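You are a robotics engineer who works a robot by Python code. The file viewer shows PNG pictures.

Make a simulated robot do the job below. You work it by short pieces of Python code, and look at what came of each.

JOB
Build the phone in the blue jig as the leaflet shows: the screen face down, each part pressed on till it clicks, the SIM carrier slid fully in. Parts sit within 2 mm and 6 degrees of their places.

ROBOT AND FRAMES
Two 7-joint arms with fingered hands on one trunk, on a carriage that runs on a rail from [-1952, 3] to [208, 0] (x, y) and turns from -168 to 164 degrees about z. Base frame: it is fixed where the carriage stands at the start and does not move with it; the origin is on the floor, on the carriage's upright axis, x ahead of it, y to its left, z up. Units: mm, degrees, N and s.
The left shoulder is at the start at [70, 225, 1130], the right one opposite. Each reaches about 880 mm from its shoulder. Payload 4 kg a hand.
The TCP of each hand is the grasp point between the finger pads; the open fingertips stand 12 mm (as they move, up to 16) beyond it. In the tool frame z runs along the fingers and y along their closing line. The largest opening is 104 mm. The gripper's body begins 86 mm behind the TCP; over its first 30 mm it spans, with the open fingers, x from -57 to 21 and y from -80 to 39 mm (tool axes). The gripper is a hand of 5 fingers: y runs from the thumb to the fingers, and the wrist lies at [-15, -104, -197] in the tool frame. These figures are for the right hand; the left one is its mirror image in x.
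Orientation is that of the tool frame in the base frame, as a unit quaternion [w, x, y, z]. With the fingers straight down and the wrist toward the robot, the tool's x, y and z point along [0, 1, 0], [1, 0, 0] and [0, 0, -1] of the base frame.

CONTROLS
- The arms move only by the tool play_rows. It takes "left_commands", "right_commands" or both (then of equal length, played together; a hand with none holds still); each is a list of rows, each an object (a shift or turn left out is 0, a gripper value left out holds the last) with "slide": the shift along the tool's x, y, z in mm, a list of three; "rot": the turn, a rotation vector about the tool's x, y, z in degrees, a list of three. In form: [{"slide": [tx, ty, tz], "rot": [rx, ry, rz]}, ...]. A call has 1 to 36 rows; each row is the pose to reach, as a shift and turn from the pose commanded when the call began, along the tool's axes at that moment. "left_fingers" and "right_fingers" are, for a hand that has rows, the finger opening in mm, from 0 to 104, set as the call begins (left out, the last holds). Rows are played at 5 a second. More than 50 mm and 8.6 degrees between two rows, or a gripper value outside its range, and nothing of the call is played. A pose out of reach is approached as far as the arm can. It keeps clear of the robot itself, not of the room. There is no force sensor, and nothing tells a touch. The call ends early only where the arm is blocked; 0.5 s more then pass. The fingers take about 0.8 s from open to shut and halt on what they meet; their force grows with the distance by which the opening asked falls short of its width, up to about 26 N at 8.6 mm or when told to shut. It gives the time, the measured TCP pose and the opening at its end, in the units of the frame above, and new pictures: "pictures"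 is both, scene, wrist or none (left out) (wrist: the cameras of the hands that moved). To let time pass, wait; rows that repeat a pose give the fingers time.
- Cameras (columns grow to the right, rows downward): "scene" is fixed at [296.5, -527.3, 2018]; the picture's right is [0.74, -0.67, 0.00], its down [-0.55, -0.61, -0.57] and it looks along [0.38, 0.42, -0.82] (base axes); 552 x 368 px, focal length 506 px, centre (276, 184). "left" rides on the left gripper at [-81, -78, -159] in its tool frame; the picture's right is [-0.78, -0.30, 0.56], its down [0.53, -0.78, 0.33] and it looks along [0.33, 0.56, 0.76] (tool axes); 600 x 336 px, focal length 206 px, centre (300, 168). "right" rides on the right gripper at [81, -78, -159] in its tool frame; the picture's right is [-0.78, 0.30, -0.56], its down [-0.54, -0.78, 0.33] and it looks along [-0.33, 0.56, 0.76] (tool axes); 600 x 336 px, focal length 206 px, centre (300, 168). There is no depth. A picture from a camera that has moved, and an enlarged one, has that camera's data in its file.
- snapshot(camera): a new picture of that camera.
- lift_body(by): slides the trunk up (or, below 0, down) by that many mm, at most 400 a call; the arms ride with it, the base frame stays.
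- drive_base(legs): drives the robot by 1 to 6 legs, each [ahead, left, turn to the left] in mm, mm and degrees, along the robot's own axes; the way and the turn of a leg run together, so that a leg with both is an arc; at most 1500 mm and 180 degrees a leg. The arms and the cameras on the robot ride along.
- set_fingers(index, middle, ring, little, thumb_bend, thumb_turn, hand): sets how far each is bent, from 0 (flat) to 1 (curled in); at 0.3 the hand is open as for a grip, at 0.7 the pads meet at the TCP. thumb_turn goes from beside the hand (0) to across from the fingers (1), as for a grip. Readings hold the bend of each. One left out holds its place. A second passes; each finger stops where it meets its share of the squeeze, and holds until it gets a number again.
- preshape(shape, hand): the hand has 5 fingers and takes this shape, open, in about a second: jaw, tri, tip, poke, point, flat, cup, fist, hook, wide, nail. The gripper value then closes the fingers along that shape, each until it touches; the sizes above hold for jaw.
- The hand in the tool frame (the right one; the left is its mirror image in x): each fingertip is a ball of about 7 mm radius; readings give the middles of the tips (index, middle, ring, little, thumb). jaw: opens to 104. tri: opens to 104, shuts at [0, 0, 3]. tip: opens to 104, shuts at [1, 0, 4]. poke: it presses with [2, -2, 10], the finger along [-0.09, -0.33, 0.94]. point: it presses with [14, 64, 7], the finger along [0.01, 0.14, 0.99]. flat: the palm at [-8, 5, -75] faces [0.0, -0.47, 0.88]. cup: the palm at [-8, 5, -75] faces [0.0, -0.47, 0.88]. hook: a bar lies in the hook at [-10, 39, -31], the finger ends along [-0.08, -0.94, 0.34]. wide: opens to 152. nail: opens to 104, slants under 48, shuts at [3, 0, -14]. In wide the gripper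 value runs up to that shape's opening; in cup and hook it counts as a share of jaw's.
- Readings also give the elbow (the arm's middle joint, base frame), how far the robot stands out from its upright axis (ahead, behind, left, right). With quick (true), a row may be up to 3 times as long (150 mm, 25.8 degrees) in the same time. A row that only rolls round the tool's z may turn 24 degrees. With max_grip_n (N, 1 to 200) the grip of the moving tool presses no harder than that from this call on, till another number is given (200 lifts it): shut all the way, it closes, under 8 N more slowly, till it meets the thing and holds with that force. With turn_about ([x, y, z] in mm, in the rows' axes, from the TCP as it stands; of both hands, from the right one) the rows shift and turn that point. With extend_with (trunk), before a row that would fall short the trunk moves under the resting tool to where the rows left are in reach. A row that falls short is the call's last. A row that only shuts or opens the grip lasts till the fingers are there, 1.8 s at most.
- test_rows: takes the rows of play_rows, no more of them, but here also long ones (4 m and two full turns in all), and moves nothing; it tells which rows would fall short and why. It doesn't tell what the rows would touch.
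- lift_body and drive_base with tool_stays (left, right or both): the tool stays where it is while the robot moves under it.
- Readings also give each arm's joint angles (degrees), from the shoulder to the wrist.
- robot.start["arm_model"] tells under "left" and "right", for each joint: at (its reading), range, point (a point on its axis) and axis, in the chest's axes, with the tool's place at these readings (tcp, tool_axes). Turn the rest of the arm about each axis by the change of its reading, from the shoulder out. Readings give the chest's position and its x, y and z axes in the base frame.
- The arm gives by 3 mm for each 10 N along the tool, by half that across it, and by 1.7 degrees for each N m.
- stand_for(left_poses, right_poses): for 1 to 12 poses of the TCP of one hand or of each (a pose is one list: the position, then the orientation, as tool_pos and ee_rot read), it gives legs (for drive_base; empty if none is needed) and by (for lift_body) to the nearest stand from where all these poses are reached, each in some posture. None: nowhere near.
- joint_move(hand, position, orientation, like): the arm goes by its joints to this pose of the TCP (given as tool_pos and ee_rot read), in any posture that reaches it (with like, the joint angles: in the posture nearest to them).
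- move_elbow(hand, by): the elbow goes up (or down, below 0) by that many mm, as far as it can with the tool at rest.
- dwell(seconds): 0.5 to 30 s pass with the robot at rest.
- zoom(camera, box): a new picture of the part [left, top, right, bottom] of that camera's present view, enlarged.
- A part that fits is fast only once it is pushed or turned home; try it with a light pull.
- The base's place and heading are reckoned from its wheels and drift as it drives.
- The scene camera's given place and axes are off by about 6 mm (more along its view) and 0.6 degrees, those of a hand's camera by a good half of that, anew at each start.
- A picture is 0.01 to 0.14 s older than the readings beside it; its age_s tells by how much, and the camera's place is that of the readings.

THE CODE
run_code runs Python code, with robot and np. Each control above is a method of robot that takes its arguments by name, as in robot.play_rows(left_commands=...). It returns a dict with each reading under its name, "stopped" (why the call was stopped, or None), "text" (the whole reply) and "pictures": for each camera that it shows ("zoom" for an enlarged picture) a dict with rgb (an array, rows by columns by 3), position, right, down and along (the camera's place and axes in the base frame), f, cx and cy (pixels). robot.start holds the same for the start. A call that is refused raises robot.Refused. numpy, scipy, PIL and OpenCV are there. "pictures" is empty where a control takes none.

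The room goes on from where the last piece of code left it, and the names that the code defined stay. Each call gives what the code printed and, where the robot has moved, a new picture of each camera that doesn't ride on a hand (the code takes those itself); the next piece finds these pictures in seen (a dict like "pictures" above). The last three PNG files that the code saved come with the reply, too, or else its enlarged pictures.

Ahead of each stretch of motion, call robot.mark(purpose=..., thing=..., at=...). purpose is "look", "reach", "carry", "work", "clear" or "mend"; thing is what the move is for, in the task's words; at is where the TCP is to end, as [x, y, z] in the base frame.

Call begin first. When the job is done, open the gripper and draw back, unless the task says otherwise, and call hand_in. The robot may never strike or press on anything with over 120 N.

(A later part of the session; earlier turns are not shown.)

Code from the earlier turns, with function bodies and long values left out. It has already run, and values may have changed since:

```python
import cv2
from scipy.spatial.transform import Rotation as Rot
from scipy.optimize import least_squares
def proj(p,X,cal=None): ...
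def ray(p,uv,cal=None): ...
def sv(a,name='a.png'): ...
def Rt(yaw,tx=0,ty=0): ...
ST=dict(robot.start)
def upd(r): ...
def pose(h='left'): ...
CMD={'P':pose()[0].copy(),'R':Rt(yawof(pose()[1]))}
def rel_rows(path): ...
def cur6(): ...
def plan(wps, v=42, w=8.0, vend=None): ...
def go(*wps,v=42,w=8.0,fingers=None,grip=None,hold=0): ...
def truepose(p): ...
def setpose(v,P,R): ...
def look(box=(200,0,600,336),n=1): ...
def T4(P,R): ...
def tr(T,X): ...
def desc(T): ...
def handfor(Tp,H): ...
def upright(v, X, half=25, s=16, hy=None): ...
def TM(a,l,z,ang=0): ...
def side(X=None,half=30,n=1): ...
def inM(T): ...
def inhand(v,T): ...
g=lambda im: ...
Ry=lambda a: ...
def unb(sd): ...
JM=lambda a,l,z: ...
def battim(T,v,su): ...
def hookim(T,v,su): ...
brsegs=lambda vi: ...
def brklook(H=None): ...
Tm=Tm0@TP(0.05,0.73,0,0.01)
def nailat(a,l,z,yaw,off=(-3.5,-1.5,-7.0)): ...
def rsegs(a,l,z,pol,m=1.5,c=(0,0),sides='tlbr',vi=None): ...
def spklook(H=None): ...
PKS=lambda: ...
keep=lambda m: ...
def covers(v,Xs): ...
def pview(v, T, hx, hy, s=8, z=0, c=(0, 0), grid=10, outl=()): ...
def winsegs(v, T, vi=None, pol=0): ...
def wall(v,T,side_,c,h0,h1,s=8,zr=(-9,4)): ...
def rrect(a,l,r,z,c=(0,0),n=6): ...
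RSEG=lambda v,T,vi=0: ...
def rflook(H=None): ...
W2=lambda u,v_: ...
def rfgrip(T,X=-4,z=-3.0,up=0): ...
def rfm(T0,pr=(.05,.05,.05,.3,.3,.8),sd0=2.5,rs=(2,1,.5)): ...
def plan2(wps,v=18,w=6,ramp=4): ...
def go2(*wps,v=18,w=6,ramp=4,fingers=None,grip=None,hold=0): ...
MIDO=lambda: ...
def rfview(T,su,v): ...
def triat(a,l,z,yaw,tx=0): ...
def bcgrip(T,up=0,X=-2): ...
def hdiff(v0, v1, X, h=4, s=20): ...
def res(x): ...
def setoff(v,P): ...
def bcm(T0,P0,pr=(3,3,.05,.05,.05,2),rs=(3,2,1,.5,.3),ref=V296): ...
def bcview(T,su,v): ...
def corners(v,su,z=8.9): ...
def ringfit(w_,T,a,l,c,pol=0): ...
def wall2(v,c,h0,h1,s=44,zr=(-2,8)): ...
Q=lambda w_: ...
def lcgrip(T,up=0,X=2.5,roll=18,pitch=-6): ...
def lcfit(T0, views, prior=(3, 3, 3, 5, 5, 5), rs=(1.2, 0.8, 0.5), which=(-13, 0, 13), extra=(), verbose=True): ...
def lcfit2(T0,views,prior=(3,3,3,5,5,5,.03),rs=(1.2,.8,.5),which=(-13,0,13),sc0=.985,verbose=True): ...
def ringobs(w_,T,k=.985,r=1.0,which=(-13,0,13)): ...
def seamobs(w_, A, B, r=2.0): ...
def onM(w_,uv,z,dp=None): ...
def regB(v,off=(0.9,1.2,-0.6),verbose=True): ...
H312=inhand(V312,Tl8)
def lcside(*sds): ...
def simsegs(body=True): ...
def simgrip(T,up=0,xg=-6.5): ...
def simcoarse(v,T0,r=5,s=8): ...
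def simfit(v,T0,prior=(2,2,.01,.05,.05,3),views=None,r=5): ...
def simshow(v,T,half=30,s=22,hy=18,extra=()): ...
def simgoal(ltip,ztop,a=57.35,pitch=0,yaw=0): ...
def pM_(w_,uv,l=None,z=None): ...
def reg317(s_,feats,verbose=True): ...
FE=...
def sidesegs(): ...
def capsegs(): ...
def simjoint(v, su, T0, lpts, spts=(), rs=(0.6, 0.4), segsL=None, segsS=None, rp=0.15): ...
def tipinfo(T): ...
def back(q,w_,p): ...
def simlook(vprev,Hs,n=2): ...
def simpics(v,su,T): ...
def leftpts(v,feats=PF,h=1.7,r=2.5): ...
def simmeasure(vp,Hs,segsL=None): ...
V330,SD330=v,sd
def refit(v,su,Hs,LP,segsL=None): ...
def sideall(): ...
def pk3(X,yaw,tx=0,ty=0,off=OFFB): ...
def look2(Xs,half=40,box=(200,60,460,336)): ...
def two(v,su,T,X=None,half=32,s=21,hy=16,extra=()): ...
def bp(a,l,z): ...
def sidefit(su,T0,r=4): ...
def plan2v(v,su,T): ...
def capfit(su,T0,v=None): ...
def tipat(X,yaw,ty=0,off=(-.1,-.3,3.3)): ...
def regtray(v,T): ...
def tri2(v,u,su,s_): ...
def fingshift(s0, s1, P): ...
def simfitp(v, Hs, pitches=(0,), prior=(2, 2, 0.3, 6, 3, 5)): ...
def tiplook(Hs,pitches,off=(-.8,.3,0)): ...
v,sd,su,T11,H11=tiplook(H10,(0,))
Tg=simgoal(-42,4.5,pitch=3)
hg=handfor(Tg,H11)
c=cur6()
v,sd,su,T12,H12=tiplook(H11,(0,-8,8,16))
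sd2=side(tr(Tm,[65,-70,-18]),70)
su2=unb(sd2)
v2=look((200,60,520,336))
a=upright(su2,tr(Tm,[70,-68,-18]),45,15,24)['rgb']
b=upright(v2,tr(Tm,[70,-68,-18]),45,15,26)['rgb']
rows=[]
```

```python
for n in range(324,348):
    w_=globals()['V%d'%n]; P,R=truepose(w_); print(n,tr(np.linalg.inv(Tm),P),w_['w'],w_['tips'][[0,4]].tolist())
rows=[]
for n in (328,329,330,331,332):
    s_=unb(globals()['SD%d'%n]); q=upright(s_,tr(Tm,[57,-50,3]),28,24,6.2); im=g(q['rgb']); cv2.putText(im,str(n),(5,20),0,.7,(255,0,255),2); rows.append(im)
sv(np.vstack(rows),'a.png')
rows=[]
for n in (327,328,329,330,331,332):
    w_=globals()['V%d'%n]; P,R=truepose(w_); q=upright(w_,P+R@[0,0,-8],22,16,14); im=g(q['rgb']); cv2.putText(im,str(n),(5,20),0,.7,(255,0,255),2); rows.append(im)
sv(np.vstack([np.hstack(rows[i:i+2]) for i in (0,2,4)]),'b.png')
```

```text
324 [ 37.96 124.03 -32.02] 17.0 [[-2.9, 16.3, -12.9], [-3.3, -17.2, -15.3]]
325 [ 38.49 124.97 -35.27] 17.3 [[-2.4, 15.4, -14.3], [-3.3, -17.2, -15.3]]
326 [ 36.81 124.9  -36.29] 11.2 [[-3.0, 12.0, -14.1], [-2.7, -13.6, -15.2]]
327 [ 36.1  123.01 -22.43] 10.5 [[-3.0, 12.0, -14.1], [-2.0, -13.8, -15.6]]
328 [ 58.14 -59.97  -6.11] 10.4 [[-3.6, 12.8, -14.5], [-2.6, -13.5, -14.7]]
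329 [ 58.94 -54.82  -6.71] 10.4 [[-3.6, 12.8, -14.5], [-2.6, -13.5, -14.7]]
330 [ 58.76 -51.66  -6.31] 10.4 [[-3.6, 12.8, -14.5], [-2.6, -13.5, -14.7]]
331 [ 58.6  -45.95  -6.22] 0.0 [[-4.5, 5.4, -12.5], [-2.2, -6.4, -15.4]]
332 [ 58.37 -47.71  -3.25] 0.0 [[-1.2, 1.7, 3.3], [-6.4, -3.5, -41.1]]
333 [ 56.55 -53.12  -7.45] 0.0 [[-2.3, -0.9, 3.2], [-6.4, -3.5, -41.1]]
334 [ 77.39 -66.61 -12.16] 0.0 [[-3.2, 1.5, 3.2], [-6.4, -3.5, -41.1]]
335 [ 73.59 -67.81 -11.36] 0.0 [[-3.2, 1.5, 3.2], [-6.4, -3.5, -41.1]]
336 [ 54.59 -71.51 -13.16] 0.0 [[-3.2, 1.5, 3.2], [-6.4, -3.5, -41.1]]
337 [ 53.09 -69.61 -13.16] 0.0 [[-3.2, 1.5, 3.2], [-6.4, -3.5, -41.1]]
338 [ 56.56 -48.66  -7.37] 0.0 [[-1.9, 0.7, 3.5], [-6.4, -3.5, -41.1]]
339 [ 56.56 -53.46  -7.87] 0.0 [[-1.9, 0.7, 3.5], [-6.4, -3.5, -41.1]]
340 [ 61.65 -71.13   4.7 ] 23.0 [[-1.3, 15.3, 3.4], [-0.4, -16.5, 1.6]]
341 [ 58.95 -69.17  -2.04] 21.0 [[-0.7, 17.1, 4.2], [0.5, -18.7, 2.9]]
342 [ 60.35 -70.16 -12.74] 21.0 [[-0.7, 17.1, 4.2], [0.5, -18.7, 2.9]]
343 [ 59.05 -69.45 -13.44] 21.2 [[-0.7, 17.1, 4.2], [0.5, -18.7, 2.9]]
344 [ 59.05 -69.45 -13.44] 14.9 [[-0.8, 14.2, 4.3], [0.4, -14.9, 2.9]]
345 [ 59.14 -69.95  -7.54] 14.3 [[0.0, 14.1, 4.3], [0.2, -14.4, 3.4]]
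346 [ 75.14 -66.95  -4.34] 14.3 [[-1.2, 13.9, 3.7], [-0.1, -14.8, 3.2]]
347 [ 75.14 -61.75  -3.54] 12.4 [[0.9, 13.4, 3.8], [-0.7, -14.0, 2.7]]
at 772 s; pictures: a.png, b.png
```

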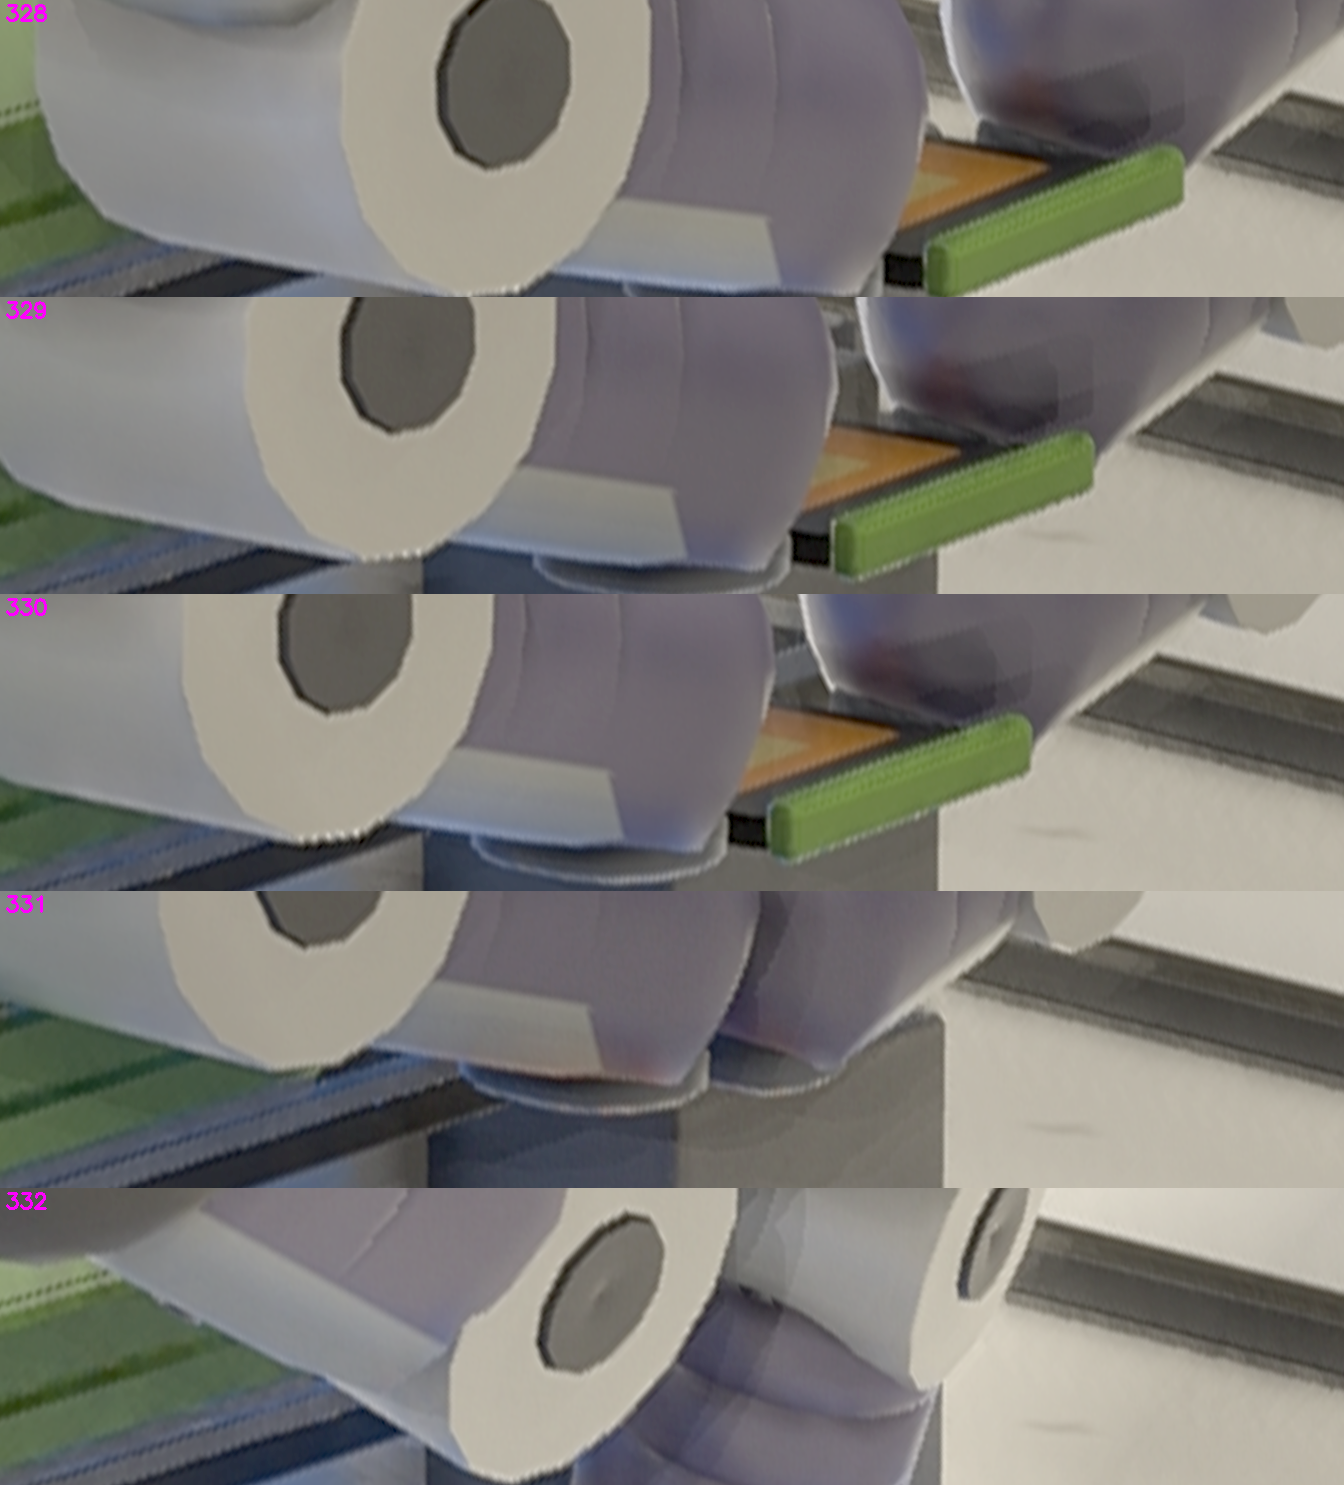

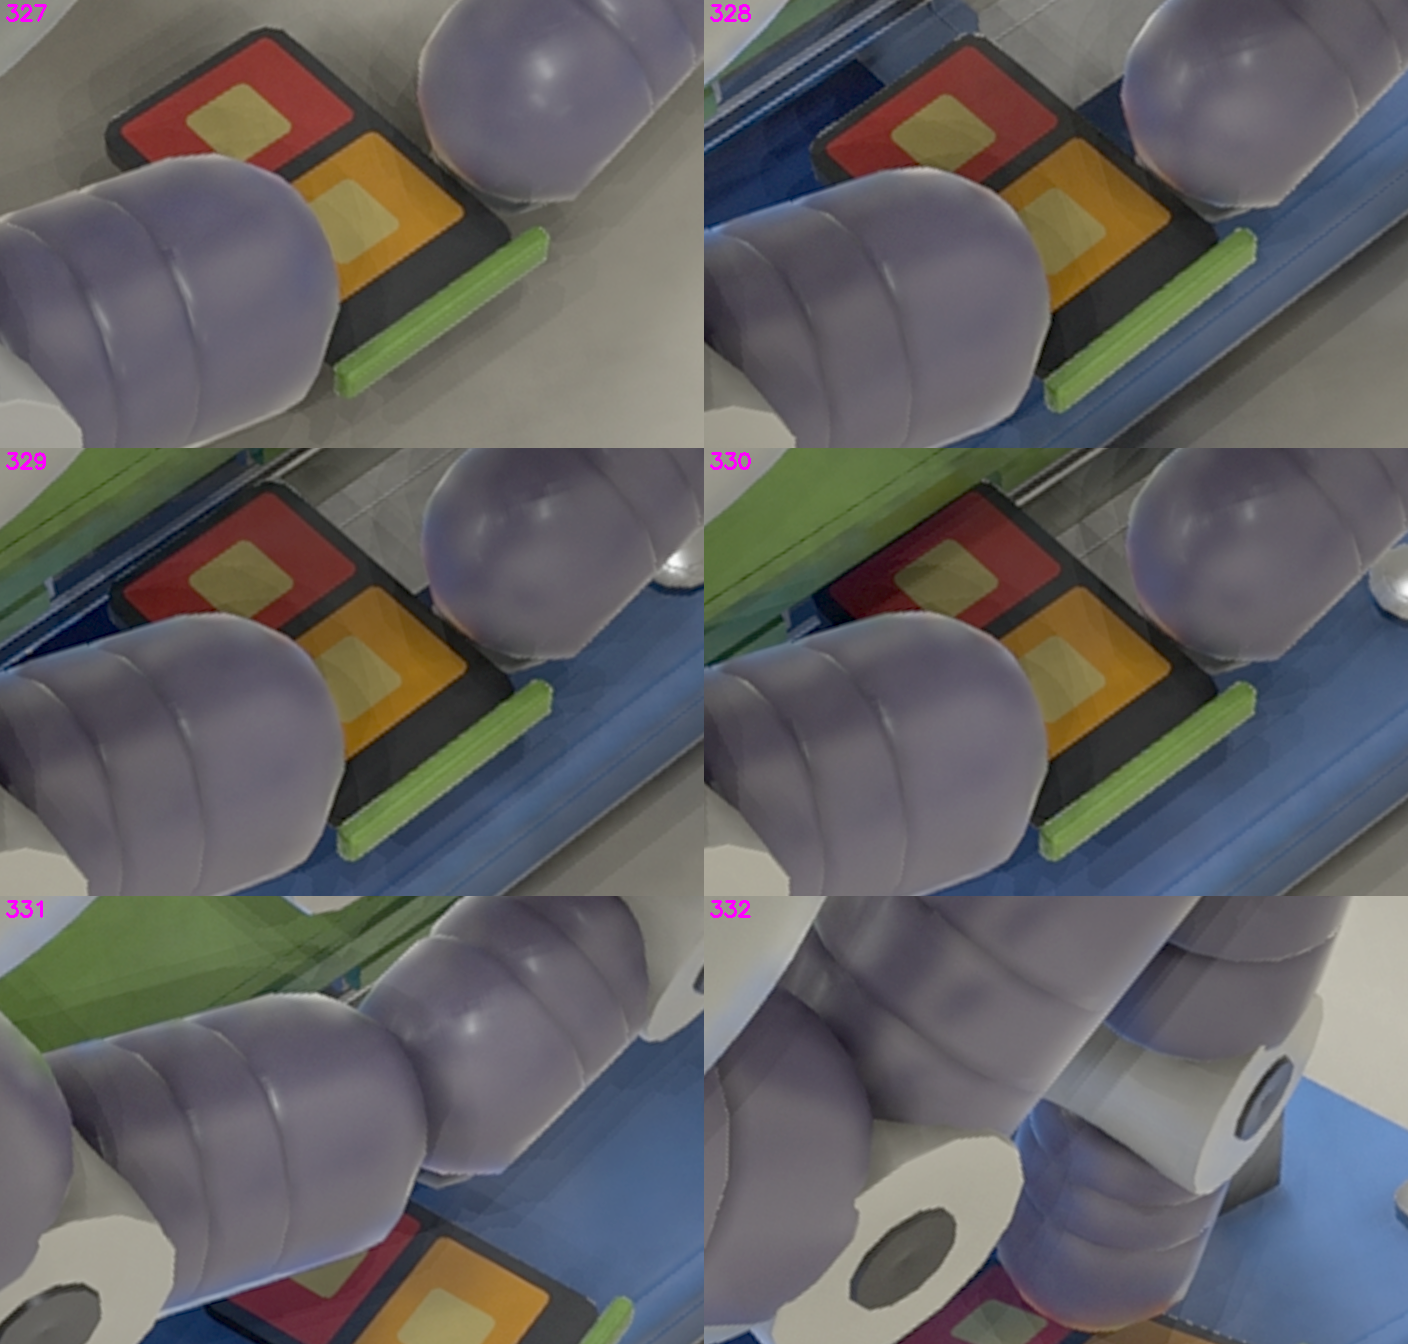

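```python
w_=V330; P,R=truepose(w_)
Tt=T4(P,R)@T4([3,0,-9.3],Rot.from_euler('x',180,degrees=True).as_matrix())
Tt=simfit(w_,Tt,(2,2,.5,5,5,5),r=4); H330=inhand(w_,Tt); print('H',desc(H330)); tipinfo(Tt)
Ti=np.linalg.inv(Tt); print('index',tr(Ti,P+R@w_['tips'][0]),'thumb',tr(Ti,P+R@w_['tips'][4]))
s_=unb(SD330); q=upright(s_,tr(Tt,[-7,0,1]),17,40,8); a=g(q['rgb'])
q=upright(w_,tr(Tt,[-5,-4,0]),17,40,10); b=g(q['rgb'])
sv(np.vstack([a,b]),'a.png')
# present pose
v2['dp']=np.r_[CMD['P']+[-1.2,.3,.3]-v2['pose'][0],0,0,0]
T0_=TM(69,-71,-22.5,90)@T4([0,0,0],Ry(-27))
Tl=simfit(su2,T0_,(3,3,1,5,5,8),r=6); print(inM(Tl))
Tl2=simfit(v2,Tl,(3,3,1,5,5,8),r=4); print(inM(Tl2))
sv(two(v2,su2,Tl),'b.png')
```

```text
fitpart [] edges 13 rms 0.56 sd [0.19 0.29 0.46 0.53 0.89 0.39]
H [  2.9   -1.21  -9.31  -0.65  -0.25 178.72]
M [ 57.74 -48.84   3.04  90.26  -0.28  -0.26] tip [ 57.68 -36.84   3.1 ] tip corners z 3.07 3.14 grip [ 57.76 -54.84   3.02]
index [ -6.68 -14.05   4.85] thumb [-5.38 12.23  5.64]
fitpart [] edges 10 rms 0.84 sd [0.95 0.85 0.43 0.32 0.24 0.34]
[ 72.46 -71.72 -21.23  90.35 -29.63   0.49]
fitpart [] edges 16 rms 0.53 sd [0.23 0.31 0.65 1.3  0.7  0.6 ]
[ 76.   -71.48 -20.91  89.98 -29.24  -0.84]
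at 772 s; pictures: a.png, b.png
```

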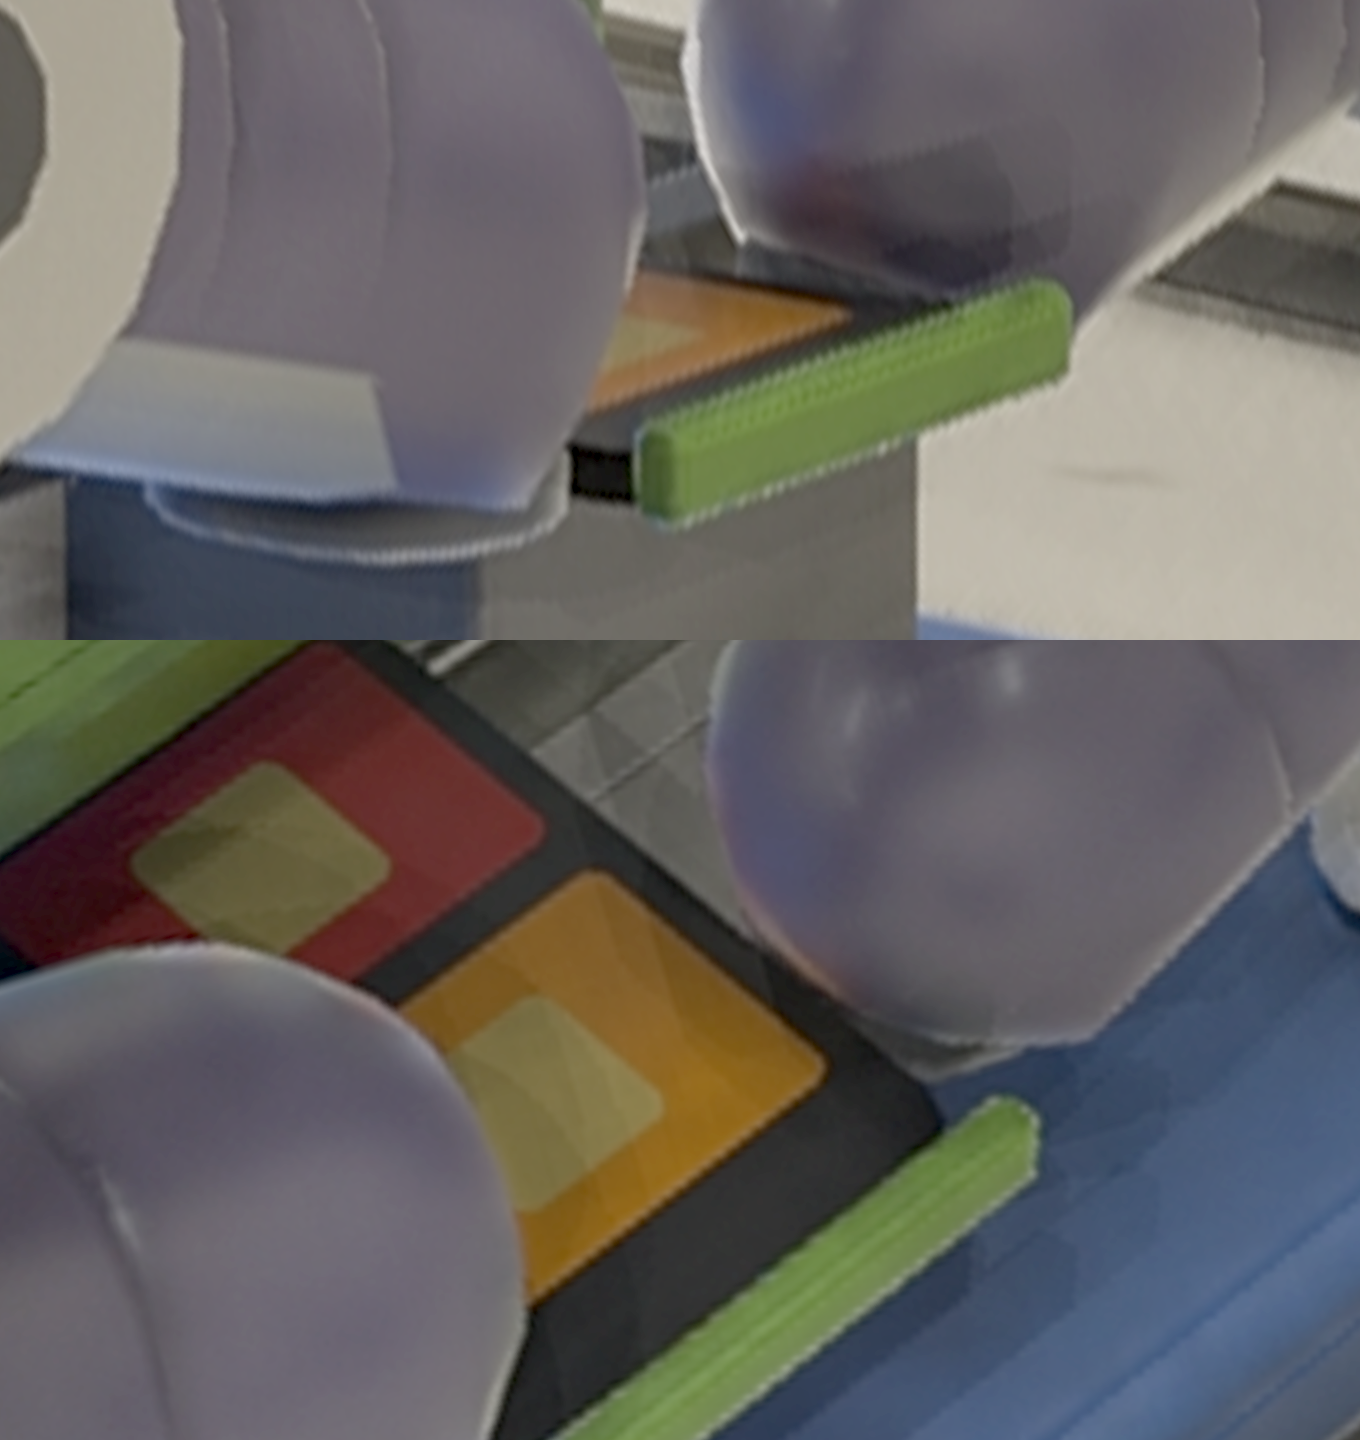

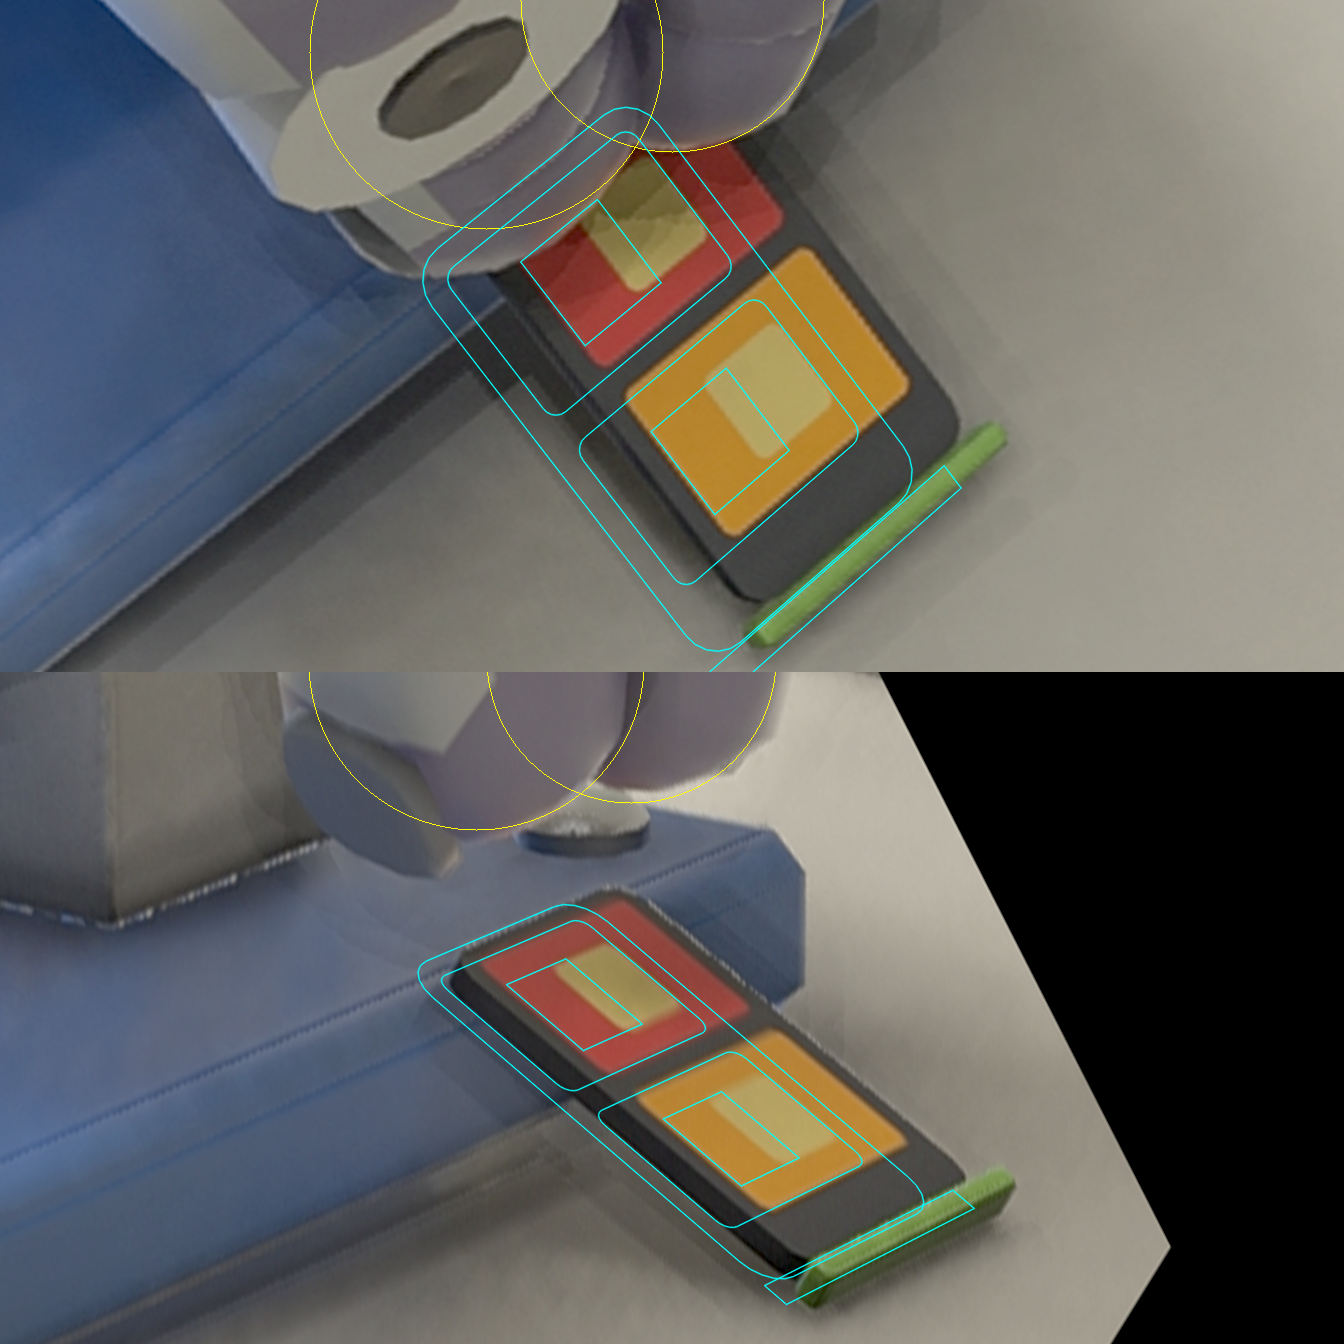

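```python
TL=Tl2.copy()
print({k:ST[k] for k in ST if 'chest' in k or 'base' in k or 'trunk' in k or 'body' in k or 'elbow' in k or 'joint' in k})
for ty in (8,12,16,20,25):
    X=tr(TL,[-5.5,0,3.7]); p=tipat(X,8.3,ty,off=(-3,-.5,-14.6))
    t=robot.test_rows(left_commands=rel_rows(plan([list(p+JM(0,0,15)),list(p)],20,6)))['text']; print(ty,p,t.split('\n')[0][:300])
p=tipat(tr(TL,[-5.5,0,3.7]),8.3,22,off=(-3,-.5,-14.6)); q_=Rot.from_matrix(Rt(*p[3:])).as_quat()
print(robot.stand_for(left_poses=[list(p[:3])+[q_[3],*q_[:3]]])['text'])
```

```text
{'left_joint angles': [85.3, 11.0, -101.9, 34.3, 60.9, -67.9, 78.6], 'left_elbow': [681.6, -22.3, 1106.6], 'right_joint angles': [63.8, 26.6, -65.0, 59.0, -51.2, 89.3, -82.4], 'right_elbow': [270.6, -498.6, 1008.6], 'trunk travel left (down, up)': [-633.0, 307.0], 'chest position': [198.9, 0.5, 1138.6], 'chest axes': [[0.8074, -0.59, 0.0], [0.59, 0.8074, -0.0001], [0.0, 0.0001, 1.0]], "left joints allow a turn about the tool's z of": [80.0, -10.0], "right joints allow a turn about the tool's z of": [30.0, -100.0]}
8 [ 973.13 -289.01  814.68    8.3     0.      8.  ] left hand would fall short: row 2, 3, 4 (row 2: the arm is stretched; short by 6.0 mm and 2.0 degrees; no clear posture reaches the last pose from here; it does with the tool turned by [-18.0, -24.0, -3.0] degrees about the base axes; with extend_with the robot looks for a place from which the rows 
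12 [ 972.99 -288.05  815.06    8.3     0.     12.  ] left hand would fall short: row 2, 3, 4 (row 2: joint 4 at its end (1 is at the shoulder); short by 5.0 mm and 3.0 degrees; no clear posture reaches the last pose from here; it does with the tool turned by [-18.0, -24.0, -4.0] degrees about the base axes; with extend_with the robot looks for a place
16 [ 972.85 -287.12  815.51    8.3     0.     16.  ] left hand would fall short: row 3, 4, 5 (row 3: joint 4 at its end (1 is at the shoulder); short by 9.0 mm and 7.0 degrees; no clear posture reaches the last pose from here; it does with the tool turned by [-18.0, -23.0, -6.0] degrees about the base axes; with extend_with the robot looks for a place
20 [ 972.72 -286.23  816.03    8.3     0.     20.  ] left hand would fall short: row 3, 4, 5, 6 (row 3: the arm is stretched; short by 4.0 mm and 6.0 degrees; no clear posture reaches the last pose from here; with extend_with the robot looks for a place from which the rows are in reach)
25 [ 972.57 -285.16  816.75    8.3     0.     25.  ] left hand would fall short: row 3, 4, 5, 6, 7 (row 3: the arm is stretched; short by 4.0 mm and 6.0 degrees; no clear posture reaches the last pose from here; with extend_with the robot looks for a place from which the rows are in reach)
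legs: [[0.0, 0.0, -60.0]]
by: -100.0
at 772 s; pictures: scene
```

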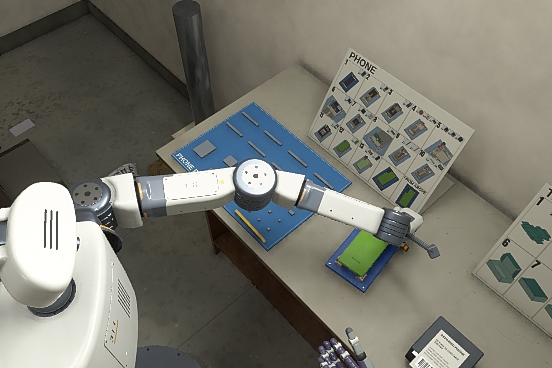

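```python
am=robot.start['arm_model']
def afk(h,qd):
    m=am[h]; T=np.eye(4)
    for i in range(7):
        ax=np.array(m['axis'][i],float); p=np.array(m['point'][i],float); Rr=Rot.from_rotvec(ax/np.linalg.norm(ax)*np.radians(qd[i]-m['at'][i])).as_matrix(); T=T@T4(p-Rr@p,Rr)
    return T@T4(m['tcp'],np.array(m['tool_axes']).T)
def chest(hd,z=1138.6): return T4([198.9,.5,z],Rot.from_euler('z',hd,degrees=True).as_matrix())
def aik(h,Tg,hd,z=1138.6,q0=None):
    m=am[h]; rg=np.array(m['range'],float); q0=np.clip(np.array(q0 if q0 is not None else ST[h+'_joint angles'],float),rg[:,0]+1.1,rg[:,1]-1.1); C=chest(hd,z)
    def f(q_):
        T=C@afk(h,q_); return np.r_[T[:3,3]-Tg[:3,3],np.degrees(Rot.from_matrix(T[:3,:3]@Tg[:3,:3].T).as_rotvec())*3,(q_-q0)*.004]
    s=least_squares(f,q0,bounds=(rg[:,0]+1,rg[:,1]-1)); return s.x.round(0),np.linalg.norm(s.fun[:6]).round(1)
for h in ('left','right'):
    print(h,am[h]['range'],(chest(-36.16)@afk(h,ST[h+'_joint angles']))[:3,3],pose(h)[0])
TR=T4(*pose('right'))
for hd in (-36.2,-44,-48,-52,-56):
  for z in (1138.6,1080):
    o=[]
    for ty in (0,15,22):
        p=tipat(tr(TL,[-4.5,0,3.7]),8.3,ty,off=(-3,-.5,-14.6)); o.append(aik('left',T4(p[:3],Rt(*p[3:])),hd,z))
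    print(hd,z,'R',aik('right',TR,hd,z),'L',[x[1] for x in o],o[1][0])
```

```text
left [[-66.0, 170.0], [-23.0, 147.0], [-147.0, 147.0], [2.0, 144.0], [-164.0, 164.0], [-115.0, 115.0], [-172.0, 172.0]] [ 970.74 -279.51  851.46] [ 969.4 -279.7  852.6]
right [[-66.0, 170.0], [-23.0, 147.0], [-147.0, 147.0], [2.0, 144.0], [-164.0, 164.0], [-115.0, 115.0], [-172.0, 172.0]] [ 636.41 -356.57  925.62] [ 635.7 -356.8  925.6]
-36.2 1138.6 R (array([ 64.,  27., -65.,  59., -51.,  89., -82.]), np.float64(0.0)) L [np.float64(0.0), np.float64(21.0), np.float64(32.1)] [  79.   -5. -103.    7.   59.  -66.   63.]
-36.2 1080 R (array([ 68.,  29., -64.,  64., -49.,  90., -76.]), np.float64(0.0)) L [np.float64(0.0), np.float64(15.4), np.float64(26.3)] [  85.   -5. -104.    7.   63.  -71.   60.]
-44 1138.6 R (array([ 68.,  13., -68.,  46., -53.,  94., -86.]), np.float64(0.0)) L [np.float64(0.0), np.float64(1.5), np.float64(12.7)] [  80.    3. -103.    7.   62.  -71.   62.]
-44 1080 R (array([ 71.,  15., -66.,  51., -51.,  94., -80.]), np.float64(0.0)) L [np.float64(0.0), np.float64(0.0), np.float64(7.0)] [  87.   11. -104.   23.   62.  -79.   66.]
-48 1138.6 R (array([ 70.,   4., -69.,  36., -54.,  97., -90.]), np.float64(0.0)) L [np.float64(0.0), np.float64(0.0), np.float64(3.2)] [  82.   18. -105.   30.   61.  -76.   73.]
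-48 1080 R (array([ 73.,   7., -67.,  43., -51.,  97., -82.]), np.float64(0.0)) L [np.float64(0.0), np.float64(0.0), np.float64(0.0)] [  88.   22. -105.   36.   62.  -81.   72.]
-52 1138.6 R (array([ 72.,  -6., -70.,  22., -55., 101., -96.]), np.float64(0.0)) L [np.float64(0.0), np.float64(0.0), np.float64(0.0)] [  84.   28. -107.   40.   61.  -78.   77.]
-52 1080 R (array([ 75.,  -2., -68.,  33., -52., 101., -86.]), np.float64(0.0)) L [np.float64(0.0), np.float64(0.0), np.float64(0.0)] [  90.   30. -106.   45.   62.  -83.   76.]
-56 1138.6 R (array([  76.,  -16.,  -84.,    7.,  -42.,  104., -102.]), np.float64(6.5)) L [np.float64(0.0), np.float64(0.0), np.float64(0.0)] [  85.   36. -108.   48.   61.  -79.   81.]
-56 1080 R (array([ 80., -16., -69.,   9., -54., 108., -96.]), np.float64(0.0)) L [np.float64(0.0), np.float64(0.0), np.float64(0.0)] [  91.   38. -107.   52.   61.  -84.   79.]
at 772 s; pictures: none, as the robot has not moved
```

```python
c=cur6(); p=np.r_[tr(Tm,[72,-76,14]),8.3,0,0]
print(robot.test_rows(left_commands=rel_rows(plan([list(c+JM(0,-4,9)),list(p)],10,5)))['text'].split('\n')[0])
robot.mark(purpose='mend',thing='SIM carrier',at=list(p[:3]))
go(list(c+JM(0,-4,9)),list(p),v=12,fingers=26,grip=26)
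vA,sdA,suA=look2(tr(Tm,[70,-65,-15]),65,(150,20,500,336)); poseA=pose(); print(poseA[0],CMD['P'])
r=upd(robot.drive_base(legs=[[0,0,-14]],tool_stays='both')); print(r['text'][:900])
```

```text
every row is in reach
t 772.9 at [ 967.4 -291.1  864.7] err [-1.22  0.49  1.41] rot err [0.16 0.01 0.21] w 26.2
[ 967.4 -291.1  864.7] [ 968.62 -291.59  863.29]
t: 775.5
left_tool_pos: [967.8, -293.4, 864.7]
left_ee_rot: [0.001, 0.653, 0.757, -0.001]
left_grip_width: 26.2
left_shape: tip
left_bend: [0.6, 0.93, 0.95, 0.96, 0.6, 1.0]
left_fingertips: [[0.0, 19.4, 4.8], [9.2, -2.7, -47.6], [25.0, -7.3, -55.6], [37.5, -7.8, -62.3], [0.2, -21.3, 3.4]]
left_joint angles: [89.4, 37.6, -104.7, 59.4, 59.2, -73.2, 89.9]
left_elbow: [741.7, -4.8, 1133.2]
right_tool_pos: [635.8, -357.0, 925.6]
right_ee_rot: [0.774, -0.619, 0.125, -0.039]
right_grip_width: 103.7
right_shape: jaw
right_bend: [0.3, 0.3, 0.3, 0.3, 0.3, 0.97]
right_fingertips: [[6.2, 57.5, 3.1], [-10.8, 58.5, 3.5], [-27.7, 59.1, 0.2], [-42.5, 56.6, -18.8], [-0.2, -59.3, 2.0]]
right_joint angles: [71.0, -1.4, -68.8, 28.4, -54.4, 99.4, -92.9]
right_elbow: [296.7, -427.7, 1036.1]
trunk travel left (down, up): [-635.0, 305.0]
robot x, y, heading: [199.7, 1.0, -50.1]
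stands out: [756.0, 1615.0, 487.0
at 776 s; pictures: scene, 16147_zoom.png, 16148_zoom.png, 16149_zoom.png
```

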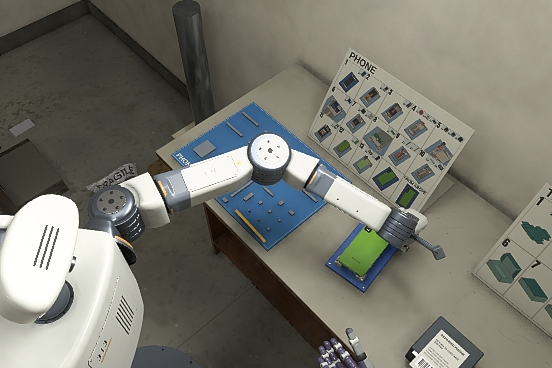

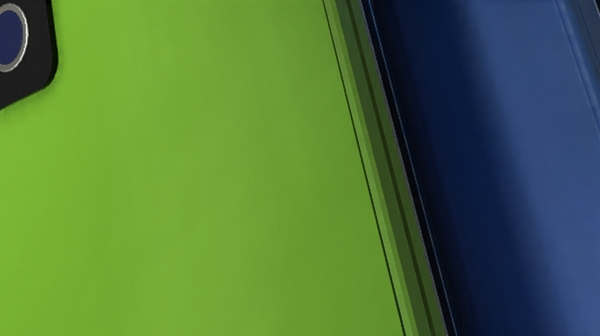

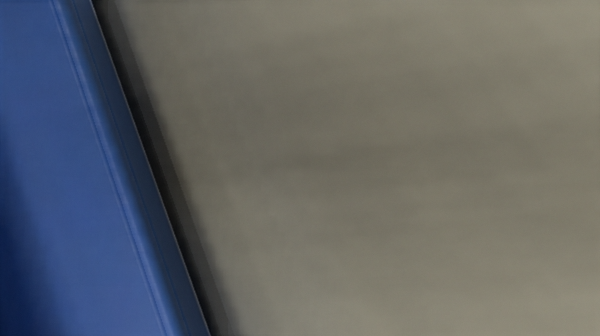

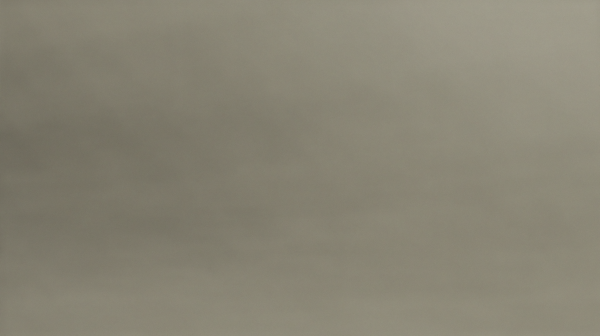

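```python
sdB=side(tr(Tm,[70,-65,-15]),65); print('side dp',sdB['dp'],sdA['dp'])
vB=look((150,20,500,336)); setpose(vB,*vB['raw'])
print('raw A',vA['raw'][0],'raw B',vB['raw'][0],'pose',pose()[0],'chest',ST['chest position'])
print(FE)
def regview(vref,vn,feats,win=(5,3.5),rng=4,s=10,thr=.85):
    ob=[]
    for Xc in feats:
        a=upright(vref,Xc,win[0],s,win[1])['rgb']; qb=upright(vn,Xc,win[0]+rng,s,win[1]+rng); m=cv2.matchTemplate(cv2.GaussianBlur(qb['rgb'],(0,0),1.5),cv2.GaussianBlur(a,(0,0),1.5),cv2.TM_CCOEFF_NORMED); i,j=np.unravel_index(np.argmax(m),m.shape)
        if m[i,j]<thr or i in(0,m.shape[0]-1) or j in(0,m.shape[1]-1): ob.append(None); continue
        di=.5*(m[i-1,j]-m[i+1,j])/(m[i-1,j]-2*m[i,j]+m[i+1,j]); dj=.5*(m[i,j-1]-m[i,j+1])/(m[i,j-1]-2*m[i,j]+m[i,j+1])
        T_,d_=ray(qb,(qb['cx']-.5+j+dj-rng*s,qb['cy']-.5+i+di-rng*s)); ob.append((Xc,proj(vn,T_+d_*np.linalg.norm(Xc-T_)),(j+dj)/s-rng,(i+di)/s-rng,m[i,j]))
    return ob
fl=[tr(TL,x) for x in ([-12.7,8,0],[-12.7,-8,0],[-3.9,0,0])]+[tr(Tm,x) for x in ([93,-52,-16],[48,-38.6,3],[66,-42.3,-17],[45,15,9],[66,-42.3,-2.5])]
for o in regview(vA,vB,fl): print(None if o is None else np.round(o[2:],2))
a=g(upright(vA,tr(Tm,[66,-60,-10]),45,14,25)['rgb']); b=g(upright(vB,tr(Tm,[66,-60,-10]),45,14,25)['rgb'])
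sv(np.vstack([a,b]),'a.png')
```

```text
side reg 5 [-0.42 -0.56 -0.97  0.1   0.01 -0.1 ]
side dp [-0.91  0.8  -1.42  0.1  -0.22 -0.14] [-1.13  1.01 -0.54 -0.06 -0.14 -0.12]
raw A [ 968.46 -291.82  864.01] raw B [ 966.01 -291.86  864.04] pose [ 967.8 -293.4  864.7] chest [198.2, -0.3, 1139.6]
[array([ 810.32, -273.09,  853.57]), array([ 827.14, -277.73,  847.55]), array([ 802.08, -291.48,  832.52]), array([ 985.98, -265.04,  832.48]), array([ 787.37, -187.77,  832.4 ]), array([ 958.46, -243.47,  831.76]), array([ 960.61, -257.24,  831.77]), array([ 978.93, -255.46,  831.73])]
[-1.68  0.5   0.99]
[-1.52  0.61  1.  ]
[-1.63  0.4   0.99]
[-1.72  0.17  0.99]
[-2.27  0.39  1.  ]
[-1.92  1.02  0.96]
[ 1.1 -1.4  1. ]
[-1.81  0.81  1.  ]
at 776 s; pictures: a.png
```

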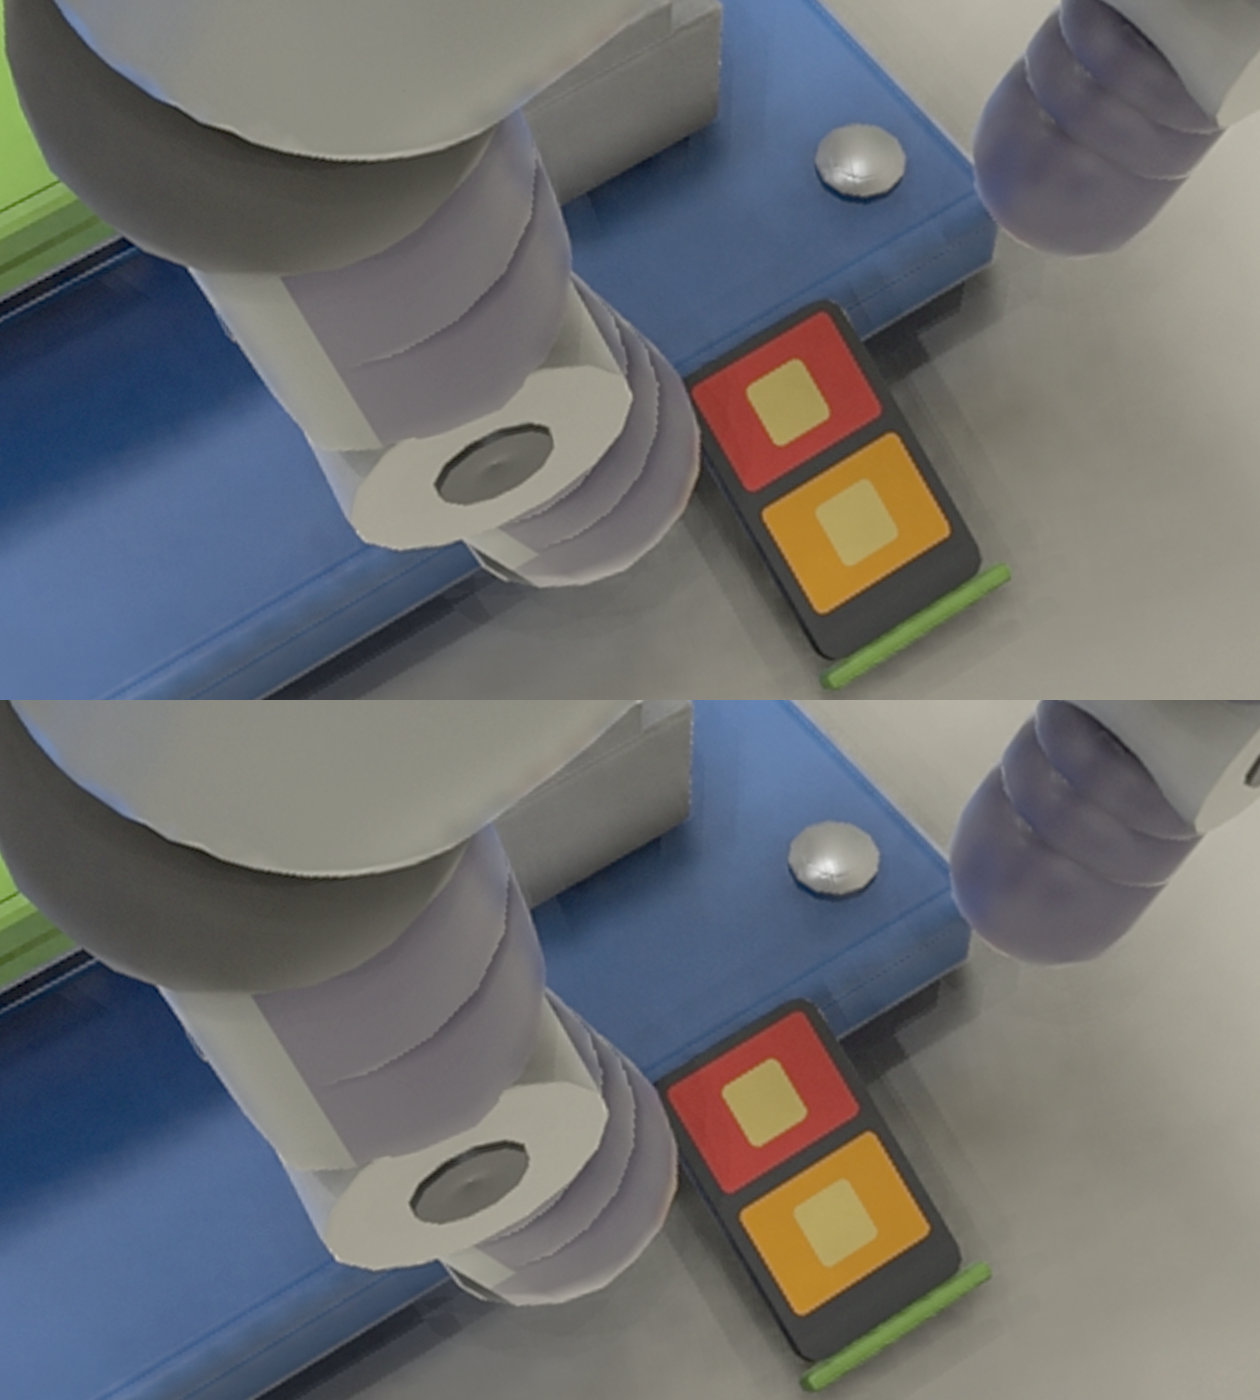

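```python
reg317(sdB,FE[:5]); suB=unb(sdB)
vB['dp']=np.r_[CMD['P']+[-.6,.4,.3]-vB['pose'][0],0,0,0]
Tq=simfit(vB,TL,(3,3,1,5,5,8),r=4); print(inM(Tq))
TL=simjoint(vB,suB,Tq,[],segsS=simsegs()); print('joint',inM(TL),'true-cmd',truepose(vB)[0]-CMD['P'])
print('cap bottom',tr(np.linalg.inv(Tm)@TL,[-13.4,0,-1.55]),'table',820.3-Tm[2,3])
sv(two(vB,suB,TL),'a.png')
TY=22; yw=np.degrees(np.arctan2(TL[1,0],TL[0,0]))-90
NG=tr(TL,[-6.3,0,-1.55-2.15]); pg=tipat(NG,yw,TY,off=(-3,-.5,-7.2)); print(yw,pg)
up=np.r_[-Rt(*pg[3:])[:,2],0,0,0]
print(robot.test_rows(left_commands=rel_rows(plan([list(pg+up*9),list(pg-up*1)],12,6)))['text'])
```

```text
reg317 [(np.float64(-0.56), np.float64(0.0)), (np.float64(-0.45), np.float64(-0.02)), (np.float64(-0.52), np.float64(0.3))] res 3.9
fitpart [] edges 16 rms 0.30 sd [0.19 0.28 0.56 1.29 0.66 0.59]
[ 76.09 -70.99 -20.45  90.21 -29.56  -1.05]
joint 16 13 rms 0.66 pts res [] sd [0.67 0.6  0.29 0.2  0.17 0.2 ] dp [ 1.64  1.48 -0.91 -0.01  0.04  0.01]
joint [ 75.65 -70.31 -20.52  90.07 -29.31  -0.3 ] true-cmd [-0.98  1.21 -0.16]
cap bottom [ 75.67 -81.24 -28.43] table -29.07930082609664
8.244600133076844 [ 972.2  -284.53  816.7     8.24    0.     22.  ]
every row is in reach
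left fingertips at the last pose, as now bent (base frame): [[991.0, -281.0, 813.0], [969.0, -295.0, 863.0], [964.0, -283.0, 877.0], [961.0, -275.0, 888.0], [950.0, -287.0, 814.0]]
at 776 s; pictures: scene, a.png
```

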